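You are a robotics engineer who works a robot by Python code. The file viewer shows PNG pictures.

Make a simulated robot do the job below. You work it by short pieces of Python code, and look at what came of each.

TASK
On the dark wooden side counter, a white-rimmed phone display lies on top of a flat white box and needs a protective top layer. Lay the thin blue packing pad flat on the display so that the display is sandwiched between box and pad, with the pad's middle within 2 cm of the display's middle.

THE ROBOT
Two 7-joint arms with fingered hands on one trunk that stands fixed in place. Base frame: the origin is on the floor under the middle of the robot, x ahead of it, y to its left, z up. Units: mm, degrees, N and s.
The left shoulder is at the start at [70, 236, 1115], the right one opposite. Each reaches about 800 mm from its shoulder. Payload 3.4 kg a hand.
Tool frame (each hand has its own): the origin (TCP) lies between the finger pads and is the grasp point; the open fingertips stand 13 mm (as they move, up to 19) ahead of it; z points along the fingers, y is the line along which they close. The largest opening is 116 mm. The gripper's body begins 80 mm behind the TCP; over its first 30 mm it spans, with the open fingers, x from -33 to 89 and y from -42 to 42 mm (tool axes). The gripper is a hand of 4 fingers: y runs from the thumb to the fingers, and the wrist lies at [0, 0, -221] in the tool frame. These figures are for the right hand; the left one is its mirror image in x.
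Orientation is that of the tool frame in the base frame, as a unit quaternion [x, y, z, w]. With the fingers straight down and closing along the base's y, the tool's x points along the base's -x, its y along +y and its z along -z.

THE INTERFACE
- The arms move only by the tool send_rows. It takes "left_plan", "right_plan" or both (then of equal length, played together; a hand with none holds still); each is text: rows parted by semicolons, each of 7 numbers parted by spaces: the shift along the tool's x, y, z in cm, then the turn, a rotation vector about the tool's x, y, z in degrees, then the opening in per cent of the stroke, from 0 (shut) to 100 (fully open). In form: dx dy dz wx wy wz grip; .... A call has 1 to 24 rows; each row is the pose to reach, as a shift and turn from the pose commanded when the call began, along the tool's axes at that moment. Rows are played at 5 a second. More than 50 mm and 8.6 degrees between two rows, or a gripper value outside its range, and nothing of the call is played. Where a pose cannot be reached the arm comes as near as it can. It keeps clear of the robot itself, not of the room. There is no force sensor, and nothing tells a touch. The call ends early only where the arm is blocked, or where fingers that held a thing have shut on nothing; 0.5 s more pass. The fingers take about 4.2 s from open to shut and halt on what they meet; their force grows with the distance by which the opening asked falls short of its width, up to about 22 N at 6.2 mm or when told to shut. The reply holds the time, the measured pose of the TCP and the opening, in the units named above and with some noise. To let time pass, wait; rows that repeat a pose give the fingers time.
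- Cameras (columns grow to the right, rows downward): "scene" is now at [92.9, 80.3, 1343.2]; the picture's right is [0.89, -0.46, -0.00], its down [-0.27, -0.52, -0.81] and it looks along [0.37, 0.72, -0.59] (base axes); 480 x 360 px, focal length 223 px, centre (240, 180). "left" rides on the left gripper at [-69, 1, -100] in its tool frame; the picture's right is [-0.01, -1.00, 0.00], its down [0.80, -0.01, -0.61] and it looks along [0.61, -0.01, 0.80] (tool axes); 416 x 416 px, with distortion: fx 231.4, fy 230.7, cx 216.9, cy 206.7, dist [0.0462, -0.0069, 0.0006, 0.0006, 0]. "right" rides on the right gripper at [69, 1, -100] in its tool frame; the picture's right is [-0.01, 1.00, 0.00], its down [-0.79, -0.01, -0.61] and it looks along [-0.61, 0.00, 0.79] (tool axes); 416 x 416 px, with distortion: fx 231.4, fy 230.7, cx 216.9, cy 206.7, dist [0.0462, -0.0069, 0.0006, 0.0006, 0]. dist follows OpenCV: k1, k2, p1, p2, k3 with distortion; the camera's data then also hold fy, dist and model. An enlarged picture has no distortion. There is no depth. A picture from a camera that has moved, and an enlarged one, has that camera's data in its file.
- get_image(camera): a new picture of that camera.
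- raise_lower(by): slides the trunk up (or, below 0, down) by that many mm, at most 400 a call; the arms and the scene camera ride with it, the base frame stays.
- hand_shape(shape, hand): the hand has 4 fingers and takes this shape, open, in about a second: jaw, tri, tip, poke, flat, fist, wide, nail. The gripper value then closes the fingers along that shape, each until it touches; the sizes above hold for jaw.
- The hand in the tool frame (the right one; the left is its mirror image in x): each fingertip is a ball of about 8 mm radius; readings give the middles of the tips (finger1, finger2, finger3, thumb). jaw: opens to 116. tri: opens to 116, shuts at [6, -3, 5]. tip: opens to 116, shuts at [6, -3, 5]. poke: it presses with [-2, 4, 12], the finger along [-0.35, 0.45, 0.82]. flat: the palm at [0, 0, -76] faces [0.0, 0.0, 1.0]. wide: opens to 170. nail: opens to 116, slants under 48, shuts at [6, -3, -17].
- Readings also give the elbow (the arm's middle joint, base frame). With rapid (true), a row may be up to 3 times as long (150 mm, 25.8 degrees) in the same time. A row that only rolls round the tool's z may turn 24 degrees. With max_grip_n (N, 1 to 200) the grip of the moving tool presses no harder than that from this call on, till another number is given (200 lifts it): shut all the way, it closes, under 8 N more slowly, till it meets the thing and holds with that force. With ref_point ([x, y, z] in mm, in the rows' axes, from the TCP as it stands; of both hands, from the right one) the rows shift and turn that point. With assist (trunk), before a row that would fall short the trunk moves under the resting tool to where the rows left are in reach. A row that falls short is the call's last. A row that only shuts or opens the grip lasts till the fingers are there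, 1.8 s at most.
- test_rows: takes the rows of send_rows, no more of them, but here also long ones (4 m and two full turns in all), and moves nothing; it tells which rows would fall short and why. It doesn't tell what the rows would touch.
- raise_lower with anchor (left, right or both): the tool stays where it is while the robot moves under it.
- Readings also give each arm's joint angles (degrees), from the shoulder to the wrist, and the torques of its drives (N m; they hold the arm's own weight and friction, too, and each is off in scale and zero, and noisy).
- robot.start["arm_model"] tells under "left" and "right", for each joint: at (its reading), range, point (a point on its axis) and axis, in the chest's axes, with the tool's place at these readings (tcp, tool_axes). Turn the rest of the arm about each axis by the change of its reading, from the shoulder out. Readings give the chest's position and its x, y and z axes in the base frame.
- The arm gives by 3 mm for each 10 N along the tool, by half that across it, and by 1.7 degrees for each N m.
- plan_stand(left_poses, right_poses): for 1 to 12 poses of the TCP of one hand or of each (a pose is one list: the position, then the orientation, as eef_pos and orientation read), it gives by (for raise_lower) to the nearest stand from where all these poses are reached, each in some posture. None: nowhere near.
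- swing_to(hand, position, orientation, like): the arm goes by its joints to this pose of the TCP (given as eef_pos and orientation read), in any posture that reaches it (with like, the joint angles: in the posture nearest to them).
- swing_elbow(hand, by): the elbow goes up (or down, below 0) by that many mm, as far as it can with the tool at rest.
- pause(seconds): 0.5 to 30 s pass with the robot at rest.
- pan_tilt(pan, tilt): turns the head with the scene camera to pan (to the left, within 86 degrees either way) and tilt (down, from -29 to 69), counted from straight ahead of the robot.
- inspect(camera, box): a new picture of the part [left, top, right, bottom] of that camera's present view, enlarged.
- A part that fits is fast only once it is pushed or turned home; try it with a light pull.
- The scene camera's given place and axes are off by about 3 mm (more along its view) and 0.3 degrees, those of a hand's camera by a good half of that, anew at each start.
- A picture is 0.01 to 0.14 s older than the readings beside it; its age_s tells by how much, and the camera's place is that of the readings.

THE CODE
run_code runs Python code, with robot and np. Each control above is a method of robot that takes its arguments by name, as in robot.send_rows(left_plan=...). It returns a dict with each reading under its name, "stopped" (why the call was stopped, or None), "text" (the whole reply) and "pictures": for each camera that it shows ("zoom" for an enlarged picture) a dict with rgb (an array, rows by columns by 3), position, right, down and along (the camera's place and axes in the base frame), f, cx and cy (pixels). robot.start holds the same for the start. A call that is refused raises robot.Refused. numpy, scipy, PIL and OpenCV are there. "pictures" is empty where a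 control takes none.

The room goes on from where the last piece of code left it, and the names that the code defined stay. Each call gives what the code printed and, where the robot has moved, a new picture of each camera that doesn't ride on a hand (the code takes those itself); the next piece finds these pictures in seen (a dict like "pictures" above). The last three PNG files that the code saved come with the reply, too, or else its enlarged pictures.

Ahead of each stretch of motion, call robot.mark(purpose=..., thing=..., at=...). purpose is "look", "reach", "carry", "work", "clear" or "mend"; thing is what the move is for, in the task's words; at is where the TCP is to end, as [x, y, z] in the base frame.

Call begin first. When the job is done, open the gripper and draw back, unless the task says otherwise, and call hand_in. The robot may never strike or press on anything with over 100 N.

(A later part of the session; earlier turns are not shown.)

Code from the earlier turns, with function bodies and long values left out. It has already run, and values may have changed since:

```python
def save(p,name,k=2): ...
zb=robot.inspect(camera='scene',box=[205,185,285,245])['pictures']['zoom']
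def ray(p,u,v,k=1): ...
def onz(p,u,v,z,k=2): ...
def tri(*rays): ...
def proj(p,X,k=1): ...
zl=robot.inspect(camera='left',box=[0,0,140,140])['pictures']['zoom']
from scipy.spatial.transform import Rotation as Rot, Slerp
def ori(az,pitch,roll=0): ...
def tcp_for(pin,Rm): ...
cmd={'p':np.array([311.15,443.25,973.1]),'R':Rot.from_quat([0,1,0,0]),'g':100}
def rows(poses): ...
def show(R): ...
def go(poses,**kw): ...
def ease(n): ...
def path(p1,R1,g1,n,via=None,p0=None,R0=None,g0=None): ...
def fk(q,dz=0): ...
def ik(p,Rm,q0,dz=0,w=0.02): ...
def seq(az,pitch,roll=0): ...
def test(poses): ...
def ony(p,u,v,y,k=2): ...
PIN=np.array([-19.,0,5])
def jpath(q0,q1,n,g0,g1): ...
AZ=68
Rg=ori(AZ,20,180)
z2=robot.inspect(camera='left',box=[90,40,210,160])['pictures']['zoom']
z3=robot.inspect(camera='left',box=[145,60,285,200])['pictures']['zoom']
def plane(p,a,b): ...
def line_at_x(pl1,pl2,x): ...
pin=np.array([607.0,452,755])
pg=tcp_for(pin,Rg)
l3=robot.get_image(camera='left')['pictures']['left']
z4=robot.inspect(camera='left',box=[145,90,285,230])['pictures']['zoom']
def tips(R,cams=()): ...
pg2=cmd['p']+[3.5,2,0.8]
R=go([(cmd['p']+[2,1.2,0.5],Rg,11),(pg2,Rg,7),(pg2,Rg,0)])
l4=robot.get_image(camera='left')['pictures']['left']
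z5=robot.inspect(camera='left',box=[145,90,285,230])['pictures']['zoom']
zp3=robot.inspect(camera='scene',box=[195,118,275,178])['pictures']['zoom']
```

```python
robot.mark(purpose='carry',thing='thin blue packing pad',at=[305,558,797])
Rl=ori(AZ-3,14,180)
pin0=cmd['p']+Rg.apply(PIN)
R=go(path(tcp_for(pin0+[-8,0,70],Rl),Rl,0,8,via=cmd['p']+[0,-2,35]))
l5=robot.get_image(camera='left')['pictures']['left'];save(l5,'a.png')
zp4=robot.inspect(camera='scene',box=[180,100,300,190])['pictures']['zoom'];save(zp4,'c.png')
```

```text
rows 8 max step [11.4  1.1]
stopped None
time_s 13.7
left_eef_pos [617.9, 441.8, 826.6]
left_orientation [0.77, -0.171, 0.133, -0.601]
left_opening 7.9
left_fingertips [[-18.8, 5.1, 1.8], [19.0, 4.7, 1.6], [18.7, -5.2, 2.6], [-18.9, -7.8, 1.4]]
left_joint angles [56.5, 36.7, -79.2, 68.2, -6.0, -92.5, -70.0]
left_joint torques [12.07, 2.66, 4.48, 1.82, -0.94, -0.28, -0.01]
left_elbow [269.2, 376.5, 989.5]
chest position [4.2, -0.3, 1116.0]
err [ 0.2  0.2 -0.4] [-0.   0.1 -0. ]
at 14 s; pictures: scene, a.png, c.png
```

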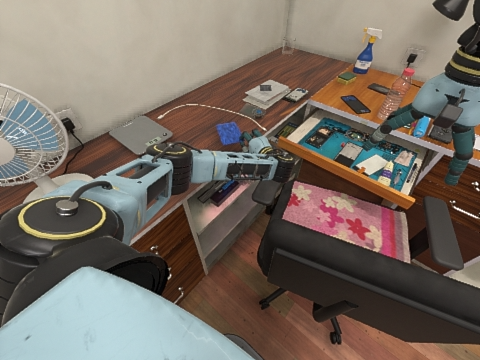

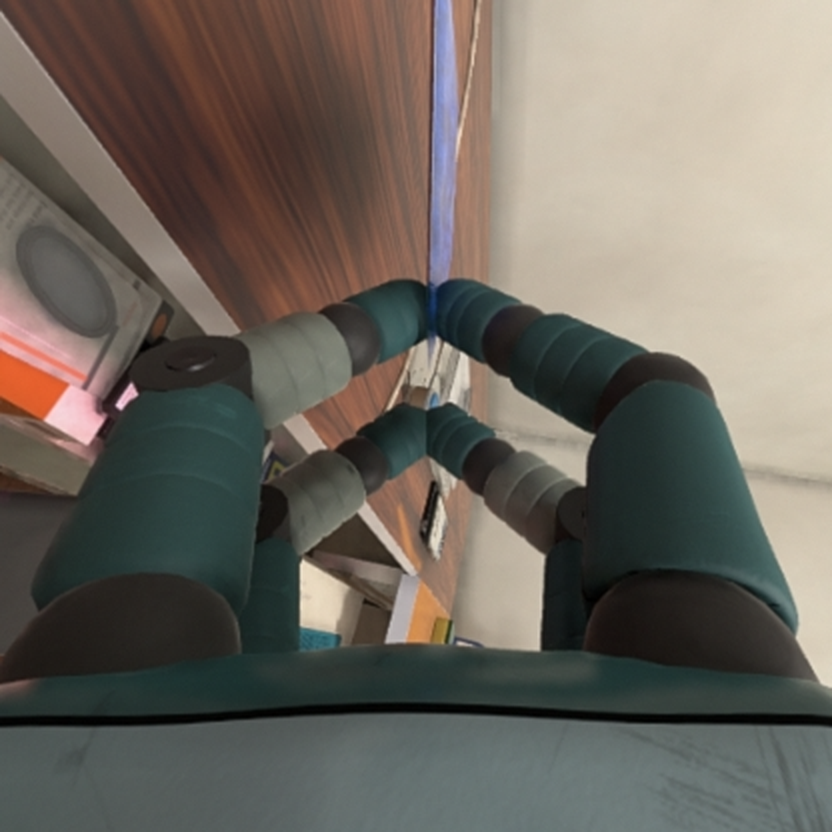

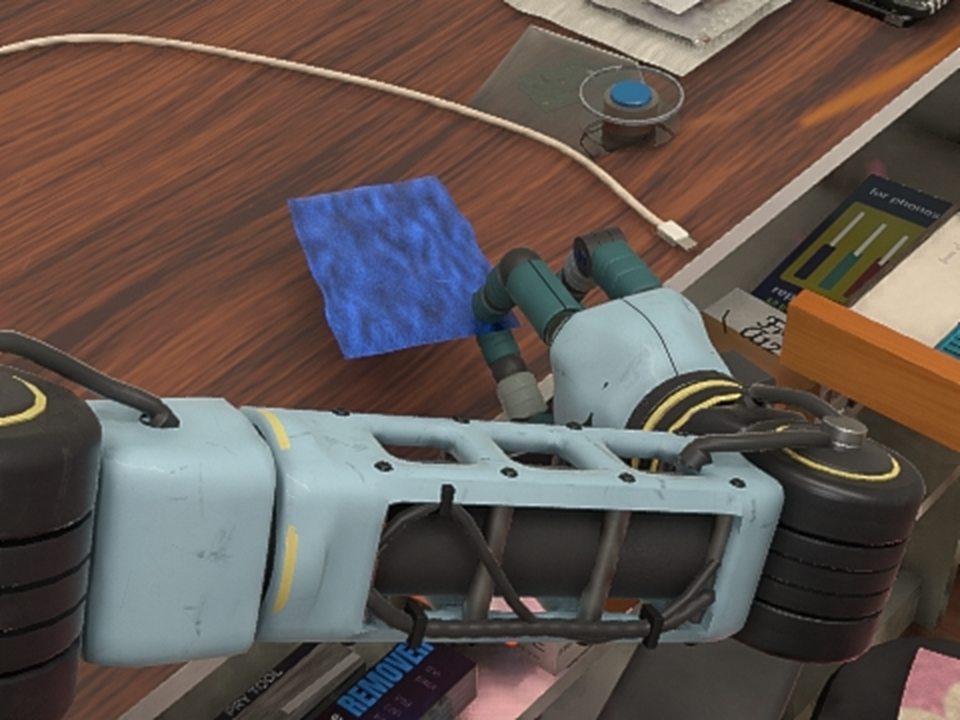

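```python
def intool(u,v,xt):
    p=dict(l5);p.update(position=np.array([-66.5,-0.5,-100.]),right=np.array([-0.0074,-1,0]),down=np.array([0.794,-0.006,-0.608]),along=np.array([0.608,-0.005,0.794]))
    o,d=ray(p,u,v,2);return o+d*(xt-o[0])/d[0]
print('shut  tip,DIP,PIP',intool(398,313,-19),intool(338,340,-19),intool(188,358,-31))
print('15%   tip,DIP,PIP',intool(357,308,-19),intool(300,338,-19),intool(148,364,-31))
print('open  tip,DIP,PIP',intool(145,303,-19),intool(130,340,-19),intool(50,381,-31))
print('disp zl',[onz(zl,u,v,780) for u,v in [(540,579),(632,535),(503,0),(222,505),(40,0)]])
print('disp zb',[onz(zb,u,v,779) for u,v in [(280,378),(350,441),(700,310),(722,285),(688,235),(275,268),(553,178)]])
AP=11.3
Rh=ori(AP,14,180);ph=tcp_for([309,576,832],Rh)
C=path(ph,Rh,0,10,via=[470,480,875])
print(test(C))
for pe in (40,50,60,70):
    S=C+[(tcp_for([307,576,803],ori(AP,p,180)),ori(AP,p,180),0) for p in np.linspace(22,pe,6)]
    S+=[(S[-1][0]+[-30,-6,0],S[-1][1],0),(S[-1][0]+[-50,-60,90],S[-1][1],0)]
    print(pe,test(S))
```

```text
shut  tip,DIP,PIP [-19.    7.6   1.1] [-19.   19.5 -12.3] [-31.   35.3 -40.4]
15%   tip,DIP,PIP [-19.   17.6   3.7] [-19.   27.7 -11.6] [-31.   40.2 -42.2]
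open  tip,DIP,PIP [-19.   67.8   4.9] [-19.   62.  -13.3] [-31.   50.7 -46.8]
disp zl [array([312.4, 587.4, 780. ]), array([320.3, 567.5, 780. ]), array([397.1, 566.8, 780. ]), array([324.9, 643. , 780. ]), array([396.6, 639.3, 780. ])]
disp zb [array([311.6, 599.3, 779. ]), array([318.9, 567.3, 779. ]), array([436.5, 567.3, 779. ]), array([448.3, 573.5, 779. ]), array([451. , 597.6, 779. ]), array([329.9, 642.8, 779. ]), array([426.8, 640.5, 779. ])]
every row is in reach
40 every row is in reach
50 every row is in reach
60 every row is in reach
70 every row is in reach
at 14 s; pictures: scene
```

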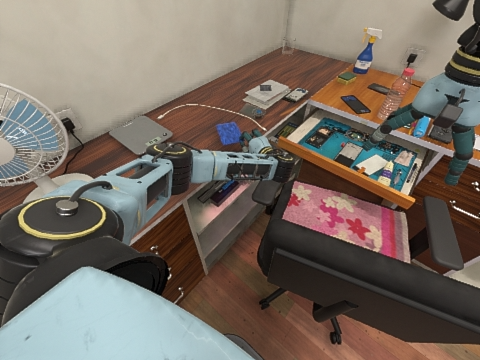

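```python
C=path(ph,Rh,0,22,via=[470,480,875])
t_=test(C+[(tcp_for([307,576,803],ori(AP,25,180)),ori(AP,25,180),0),(tcp_for([330,576,840],ori(AP,45,180)),ori(AP,45,180),0)]);print(t_)
if 'every' in t_:
    robot.mark(purpose='carry',thing='thin blue packing pad',at=[306,557,800])
    R=go(C)
    l6=robot.get_image(camera='left')['pictures']['left'];save(l6,'a.png')
    zb2=robot.inspect(camera='scene',box=[100,125,220,215])['pictures']['zoom'];save(zb2,'c.png')
    tips(R,[zb2])
```

```text
every row is in reach
rows 22 max step [20.   3.2]
stopped None
time_s 18.6
left_eef_pos [309.1, 555.9, 835.1]
left_orientation [0.612, -0.499, 0.39, -0.474]
left_opening 7.9
left_fingertips [[-19.0, 3.5, 1.9], [19.0, 4.7, 1.6], [18.7, -5.2, 2.6], [-18.9, -7.8, 1.4]]
left_joint angles [31.1, 113.6, -107.2, 115.3, -82.7, -61.4, -6.1]
left_joint torques [-0.47, 9.17, 2.26, -0.37, -0.04, -0.73, -0.07]
left_elbow [19.9, 496.9, 1183.0]
chest position [2.4, 2.1, 1115.2]
err [ 1.1 -0.5  1.9] [-0.3  0.2  0.1]
[306.3 574.7 831.2] [array([408.8, 358.9])]
[313.3 537.3 830.2] [array([483.4, 395.7])]
[316.5 538.3 839.6] [array([482.4, 372.7])]
[308.6 575.1 842.2] [array([404.5, 334.9])]
at 19 s; pictures: scene, a.png, c.png
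```

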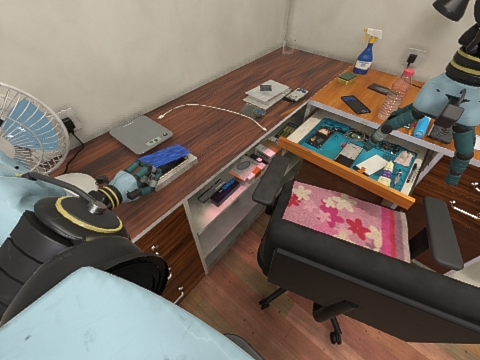

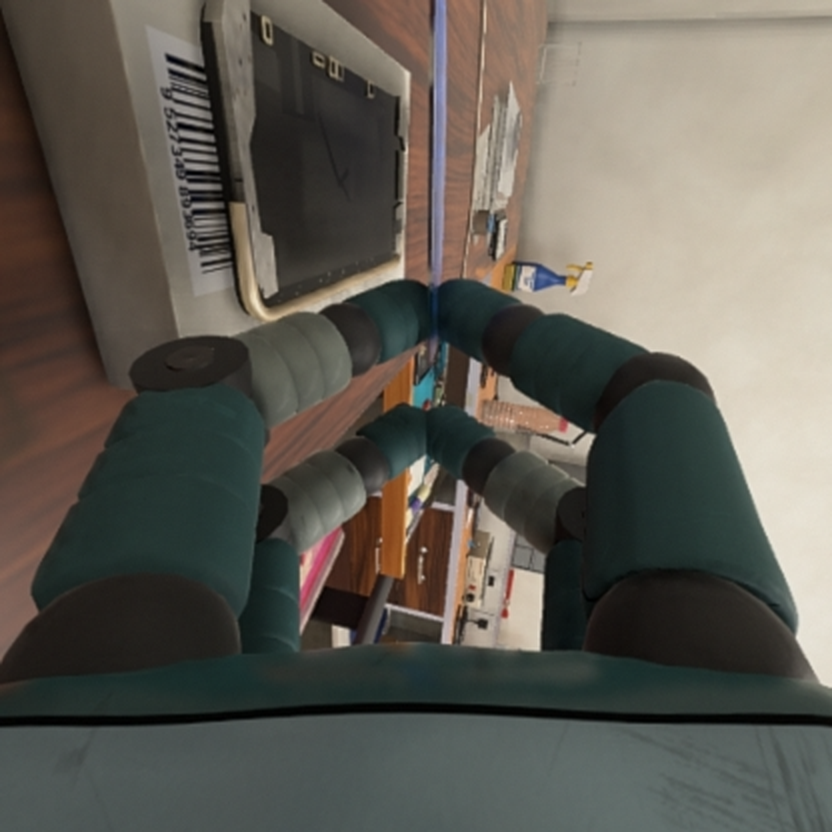

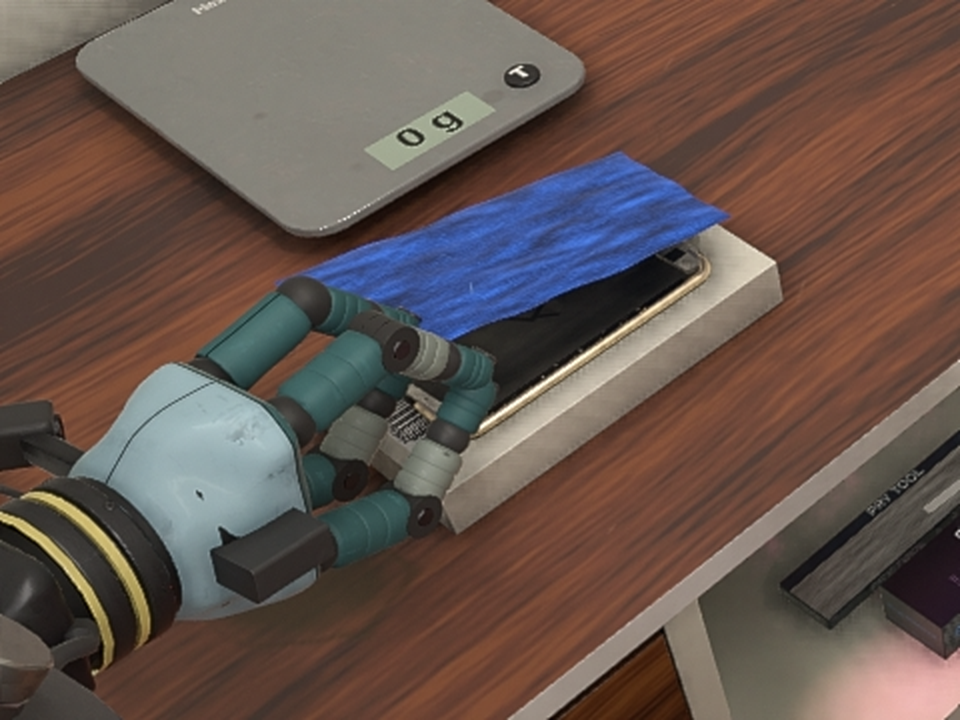

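```python
n_,d_=plane(l6,(440,0),(436,280))
def onpl(p,u,v,n,dd):
    o,d=ray(p,u,v,2);return o+d*(dd-n@o)/(n@d)
print(n_*100)
c_=[onpl(zb2,u,v,n_,d_) for u,v in [(274,286),(621,151),(730,215)]];print(c_,np.linalg.norm(c_[0]-c_[1]),np.linalg.norm(c_[2]-c_[1]),(c_[0]+c_[2])/2)
print('box near-right',tri(ray(zb2,449,495,2),ray(l6,178,335,2)),onz(zb2,449,495,774),onz(zb2,776,262,774),onz(zb2,457,533,750))
print('box far-left',tri(ray(zb,657,128,2),ray(l6,410,73,2)))
print('feat hand-hand',tri(ray(zl,229,453,2),ray(l6,267,31,2)),tri(ray(zl,612,652,2),ray(l6,195,296,2)),tri(ray(zl,360,650,2),ray(l6,147,27,2)),tri(ray(zl,776,655,2),ray(l6,107,382,2)))
print('rim',[onz(zb2,u,v,779) for u,v in [(480,432),(700,278),(711,262)]])
z6=robot.inspect(camera='left',box=[60,0,240,180])['pictures']['zoom'];save(z6,'a.png')
```

```text
[-23.2  -5.2 -97.1]
[array([295.8, 650.8, 831.3]), array([468.1, 657.5, 789.8]), array([467.6, 579.7, 794.1])] 177.298993495506 77.94936331976204 [381.7 615.3 812.7]
box near-right (array([297.1, 565.4, 767.3]), [1.6087047563688883, 1.6087047563687413]) [293.4 557.7 774. ] [472.7 559.2 774. ] [291.  560.1 750. ]
box far-left (array([472.6, 651.5, 774.3]), [0.10871075062321502, 0.10871075062333364])
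feat hand-hand (array([333.6, 635.9, 780.4]), [1.4622104184100067, 1.462210418409922]) (array([297.5, 577.9, 776.4]), [1.1119450615352475, 1.1119450615355118]) (array([297.9, 627.7, 776.5]), [1.5055269130313547, 1.5055269130311948]) (array([290.5, 554. , 752.1]), [0.5676648314657443, 0.5676648314658361])
rim [array([320.5, 571.7, 779. ]), array([440.4, 572.8, 779. ]), array([450.6, 577.1, 779. ])]
at 19 s; pictures: a.png
```

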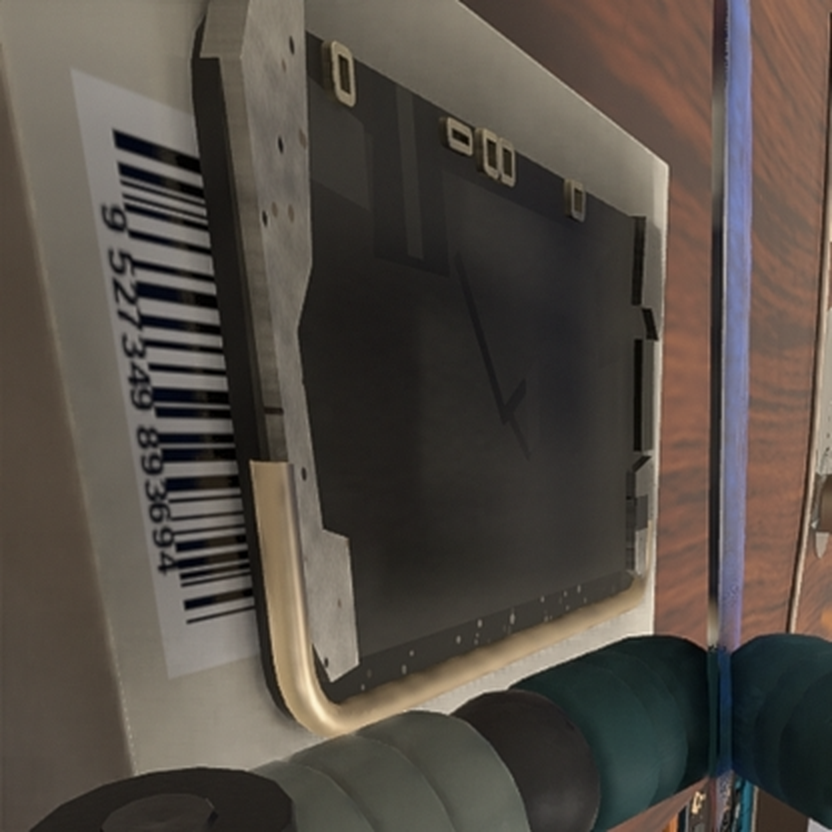

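```python
Rq=ori(AP,26,180);pq=tcp_for([311,574,804],Rq)
robot.mark(purpose='carry',thing='thin blue packing pad',at=pq.round().tolist())
R=go(path(pq,Rq,0,8))
def pics():
    global lc,zc_,zh
    lc=robot.get_image(camera='left')['pictures']['left'];save(lc,'a.png')
    zc_=robot.inspect(camera='scene',box=[125,137,205,197])['pictures']['zoom'];save(zc_,'c.png')
    tips(R,[zc_])
pics()
print([onz(zc_,u,v,780) for u,v in [(480,360)]])
```

```text
rows 8 max step [4.4 2. ]
stopped None
time_s 20.5
left_eef_pos [310.0, 555.2, 806.0]
left_orientation [0.656, -0.539, 0.335, -0.408]
left_opening 8.0
left_fingertips [[-19.1, 4.8, 1.7], [19.0, 4.7, 1.6], [18.7, -5.2, 2.6], [-18.9, -7.8, 1.4]]
left_joint angles [28.9, 115.8, -101.6, 117.0, -79.3, -46.2, -7.4]
left_joint torques [-0.34, 9.24, 2.59, -0.6, -0.04, -0.42, 0.0]
left_elbow [20.2, 494.3, 1194.2]
chest position [2.5, 1.9, 1115.2]
err [-0.3  0.7 -0.2] [-0.   0.3 -0.1]
[305.7 573.8 800.9] [array([346.2, 476.5])]
[313.1 536.4 801.1] [array([455.5, 527.9])]
[318.2 537.8 809.5] [array([460.2, 492.7])]
[310.9 574.7 812.4] [array([348.5, 434.5])]
[array([365.6, 603.4, 780. ])]
at 21 s; pictures: scene, a.png, c.png
```

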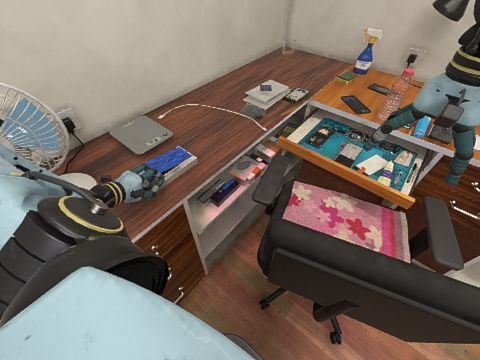

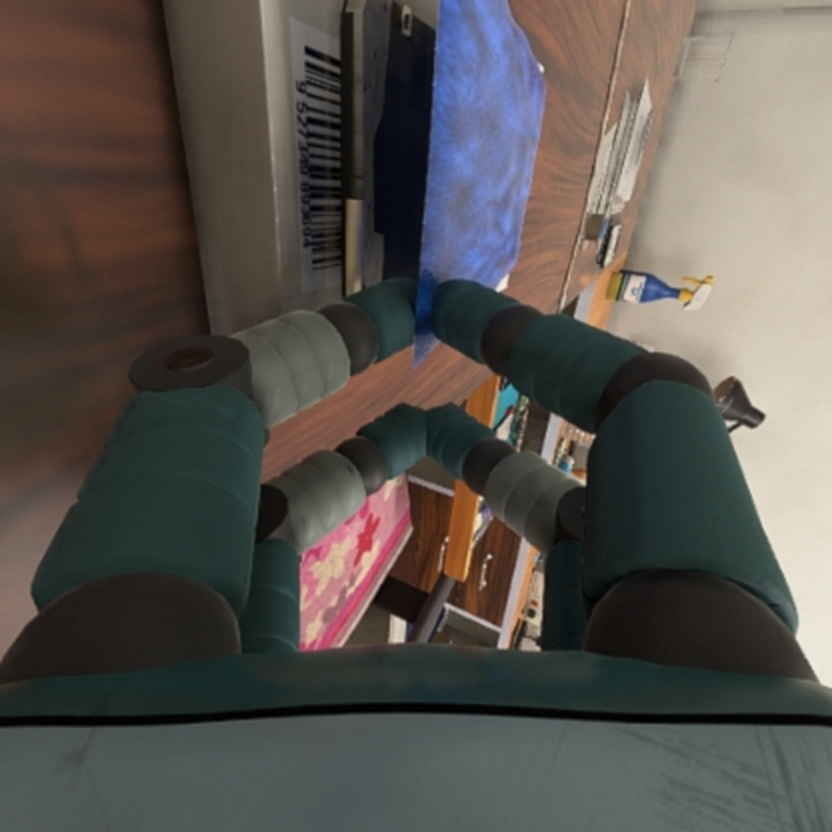

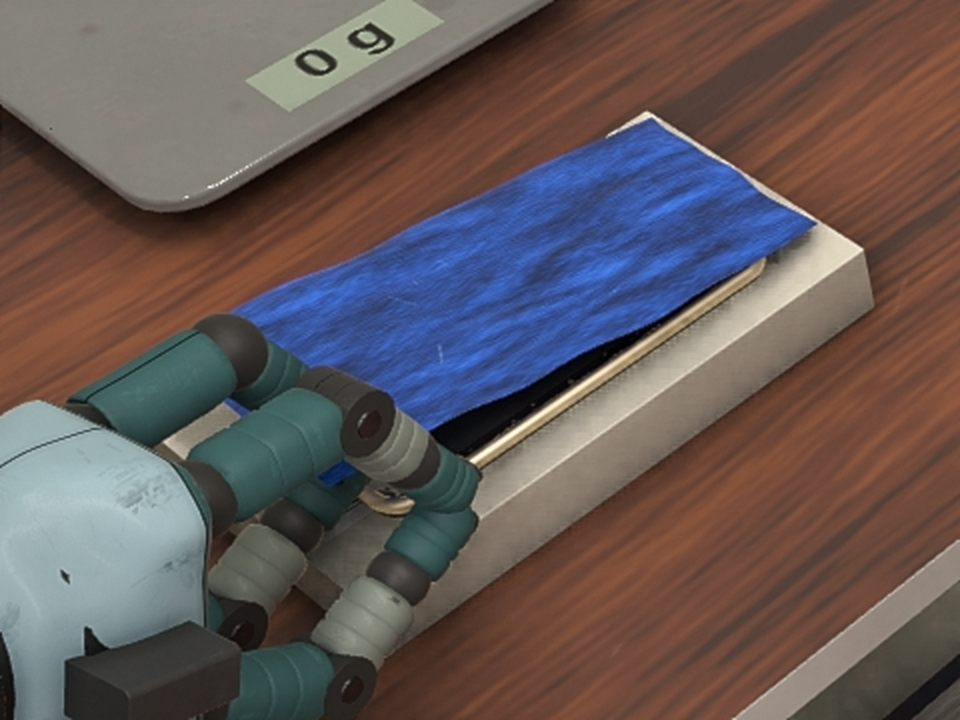

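```python
print([onz(zc_,u,v,780) for u,v in [(652,118),(817,223)]],[onz(zc_,u,v,774) for u,v in [(647,111),(863,250)]])
def bytip(tip,pitch,g):
    Rm=ori(AP,pitch,180);return (np.array(tip,float)-Rm.apply([-18.8,8+0.58*g,4.8]),Rm,g)
S=[(cmd['p']+[0,0,2.5],Rq,5),(cmd['p']+[0,0,4.5],Rq,10),bytip([304,573,795],26.5,15)]
for t in np.arange(1,16)/15:
    S.append(bytip([304-7.5*t,573-1.5*t,795-3*t],26.5+15.5*t,15+55*t))
print(cmd['p'],[s_[0] for s_ in S[:4]],S[-1][0])
t_=test(S+[bytip([275,567,790],46,85),bytip([255,540,860],46,100)]);print(t_)
if 'every' in t_:
    robot.mark(purpose='clear',thing='thin blue packing pad',at=S[-1][0].round().tolist())
    R=go(S);pics()
```

```text
[array([467.5, 649.7, 780. ]), array([467.7, 573. , 780. ])] [array([472.6, 660.1, 774. ]), array([472.3, 558.9, 774. ])]
[310.3 554.5 806.2] [array([310.3, 554.5, 808.7]), array([310.3, 554.5, 810.7]), array([310.8, 555.2, 812.1]), array([311.5, 555.3, 813.7])] [328.6 558.7 831.3]
every row is in reach
rows 18 max step [2.5 1. ]
stopped None
time_s 24.7
left_eef_pos [327.3, 558.7, 831.2]
left_orientation [0.707, -0.579, 0.256, -0.314]
left_opening 81.2
left_fingertips [[-18.6, 48.1, 4.6], [18.6, 48.0, 5.2], [18.2, -48.2, 4.2], [-19.1, -47.4, 5.1]]
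left_joint angles [26.6, 125.9, -85.2, 121.7, -70.9, -17.1, -6.8]
left_joint torques [0.39, 9.18, 3.8, -1.04, -0.02, -0.44, -0.02]
left_elbow [9.5, 473.9, 1237.0]
chest position [1.9, 2.1, 1114.2]
err [-1.3 -0.  -0.1] [0.1 0.2 0.1]
[295.3 571.3 792.5] [array([327. , 522.2])]
[303.1 534.9 792.1] [array([435.8, 572.7])]
[365.7 547.8 864.1] [array([531.9, 222.5])]
[358.4 584.4 862.9] [array([421.9, 179.4])]
at 25 s; pictures: scene, a.png, c.png
```

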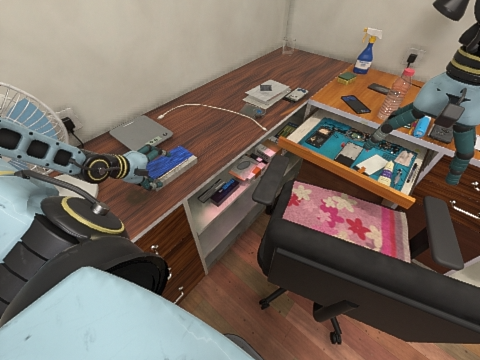

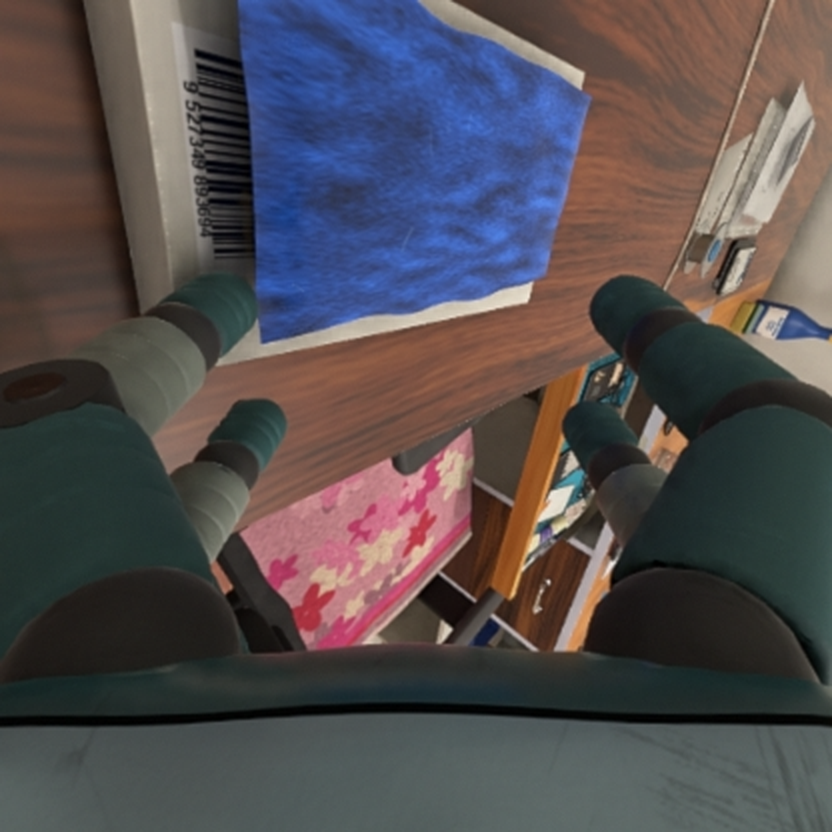

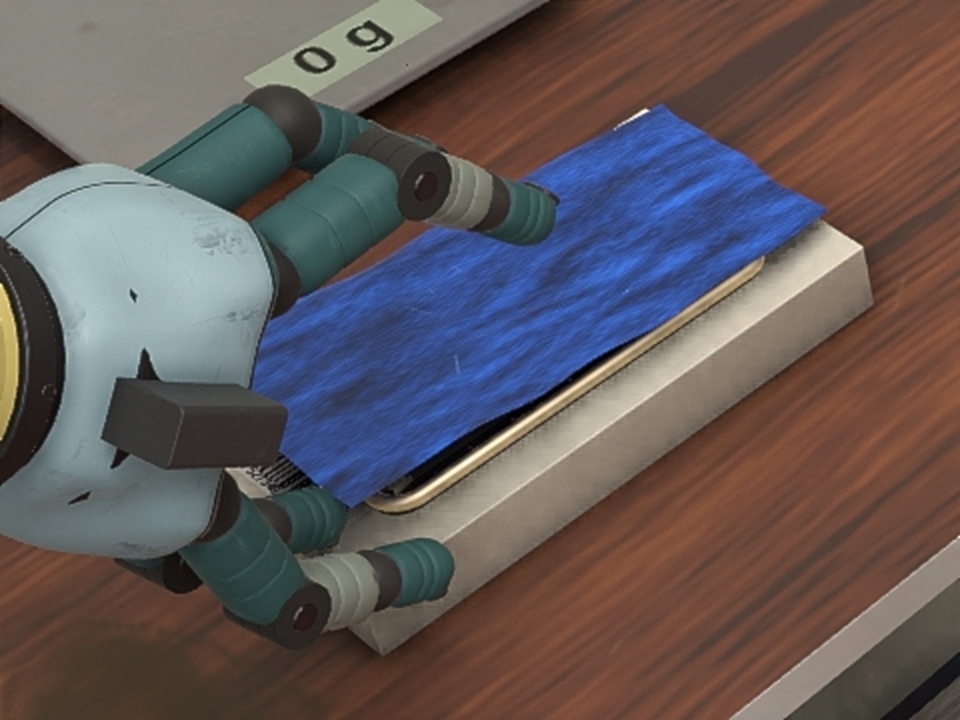

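```python
S=[bytip([294,571,791],42,70),bytip([290,570,790],42,70),bytip([285,569,790],42,70),bytip([279,567,792],42,70),bytip([274,563,798],42,73)]
e_=bytip([300,470,885],42,100)
S+=path(e_[0],e_[1],100,9,via=S[-1][0]+[-12,-30,50],p0=S[-1][0],R0=S[-1][1],g0=73)
t_=test(S);print(t_)
if 'every' in t_:
    robot.mark(purpose='clear',thing='thin blue packing pad',at=S[-1][0].round().tolist())
    R=go(S);pics()
```

```text
left hand would fall short: row 13, 14 (row 13: joint 2, 4 at its end (1 is at the shoulder); short by 17.0 mm and 0.0 degrees; the last pose is in reach with the trunk moved by 50.0 mm; with assist the robot looks for a place from which the rows are in reach)
at 25 s; pictures: scene
```

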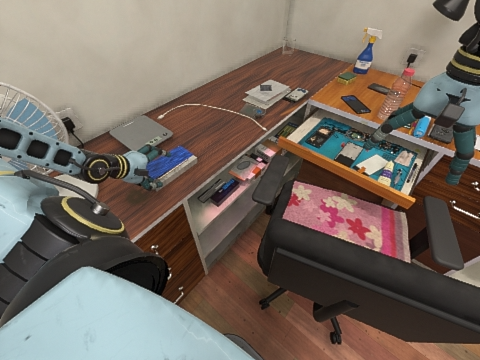

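```python
S=S[:5]
e_=bytip([280,556,915],38,100)
S+=path(e_[0],e_[1],100,9,via=S[-1][0]+[-14,-8,50],p0=S[-1][0],R0=S[-1][1],g0=73)
t_=test(S);print(t_,e_[0],[ (s_[0]+s_[1].apply([-95,0,-105])).round() for s_ in S[4::2]])
if 'every' in t_:
    robot.mark(purpose='clear',thing='thin blue packing pad',at=S[-1][0].round().tolist())
    R=go(S);pics()
```

```text
left hand would fall short: row 13, 14 (row 13: joint 2, 5 at its end (1 is at the shoulder); short by 17.0 mm and 0.0 degrees; another posture of the arm reaches the last pose; with assist the robot looks for a place from which the rows are in reach) [319.8 544.8 970. ] [array([212., 628., 909.]), array([208., 626., 925.]), array([206., 623., 955.]), array([209., 622., 992.]), array([ 217.,  622., 1025.])]
at 25 s; pictures: scene
```

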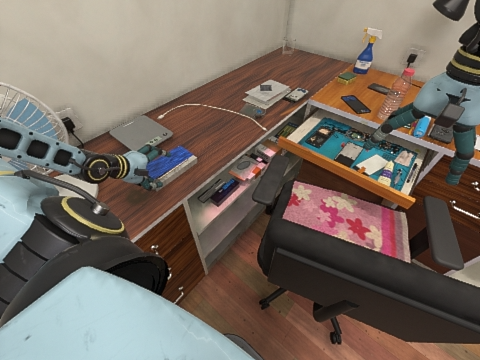

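```python
S0=S[:5]
for tip,pt in [([285,545,890],18),([285,550,875],18),([285,555,865],25)]:
    e_=bytip(tip,pt,100)
    S=S0+path(e_[0],e_[1],100,9,via=S0[-1][0]+[-14,-8,50],p0=S0[-1][0],R0=S0[-1][1],g0=73)
    t_=test(S);print(t_,e_[0])
    if 'every' in t_:
        robot.mark(purpose='clear',thing='thin blue packing pad',at=S[-1][0].round().tolist())
        R=go(S);pics();break
```

```text
every row is in reach [304.2 529.7 954.3]
rows 14 max step [17.3  3.5]
stopped None
time_s 27.9
left_eef_pos [303.5, 530.8, 952.0]
left_orientation [0.627, -0.512, 0.372, -0.454]
left_opening 116.1
left_fingertips [[-18.4, 66.0, 5.4], [19.2, 65.5, 4.1], [19.3, -66.3, 4.9], [-17.7, -66.5, 4.8]]
left_joint angles [36.4, 144.6, -97.5, 136.5, -88.6, -40.0, 3.0]
left_joint torques [-1.3, 7.57, 3.21, -0.89, -0.08, -0.76, 0.0]
left_elbow [-58.7, 416.6, 1278.2]
chest position [1.5, 1.8, 1114.2]
err [-0.7  1.1 -2.3] [-0.1  0.1  0.2]
[284.8 545.7 887.6] [array([236. , 329.2])]
[291.2 508.6 888.5] [array([353.5, 384. ])]
[ 332.1  517.  1013.5] [array([ 321.3, -178.5])]
[ 324.7  553.3 1013.7] [array([ 186.5, -227.9])]
at 28 s; pictures: scene, a.png, c.png
```

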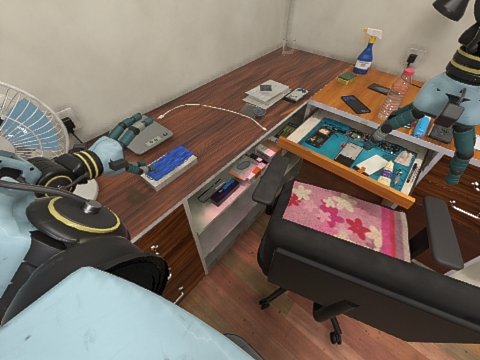

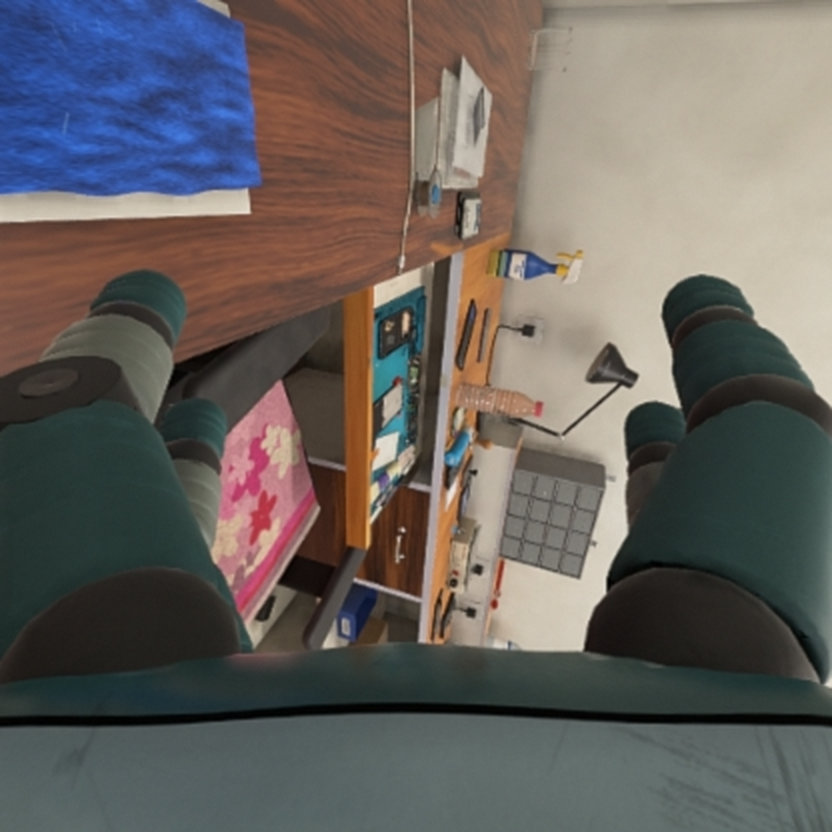

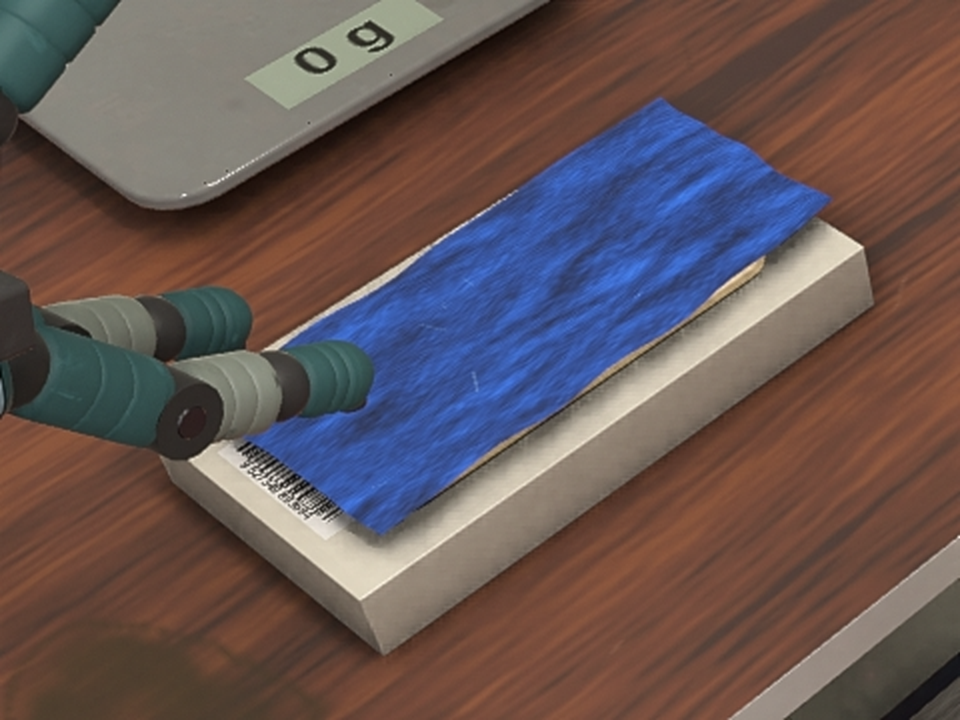

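```python
c_=[onz(zc_,u,v,782) for u,v in [(381,535),(831,200),(661,97)]];print(c_,'middle',(c_[0]+c_[2])/2,np.linalg.norm(c_[0]-c_[1]),np.linalg.norm(c_[2]-c_[1]))
print('box',[onz(zc_,u,v,774) for u,v in [(360,599),(863,247)]])
print('rim',[onz(zc_,u,v,779) for u,v in [(470,468),(755,272),(764,258)]])
print('far corners',tri(ray(zc_,831,200,2),ray(lc,261,185,2)),tri(ray(zc_,661,97,2),ray(lc,244,22,2)),'box corner',tri(ray(zc_,863,247,2),ray(lc,250,213,2)))
```

```text
[array([305.2, 566.4, 782. ]), array([475.4, 574.6, 782. ]), array([473.9, 652.3, 782. ])] middle [389.6 609.3 782. ] 170.32971084874413 77.63897399175043
box [array([290.6, 559.2, 774. ]), array([472.4, 559. , 774. ])]
rim [array([337.2, 570.9, 779. ]), array([441. , 570.8, 779. ]), array([446.8, 573.4, 779. ])]
far corners (array([472.2, 570.5, 785.3]), [0.9234979433536176, 0.9234979433536357]) (array([470.7, 647.2, 785.6]), [0.8474388588760883, 0.8474388588761103]) box corner (array([468.7, 554.1, 778. ]), [1.0775317313119996, 1.0775317313121537])
at 28 s; pictures: none, as the robot has not moved
```

Request:
hand_in()

```text
Handed in.
```

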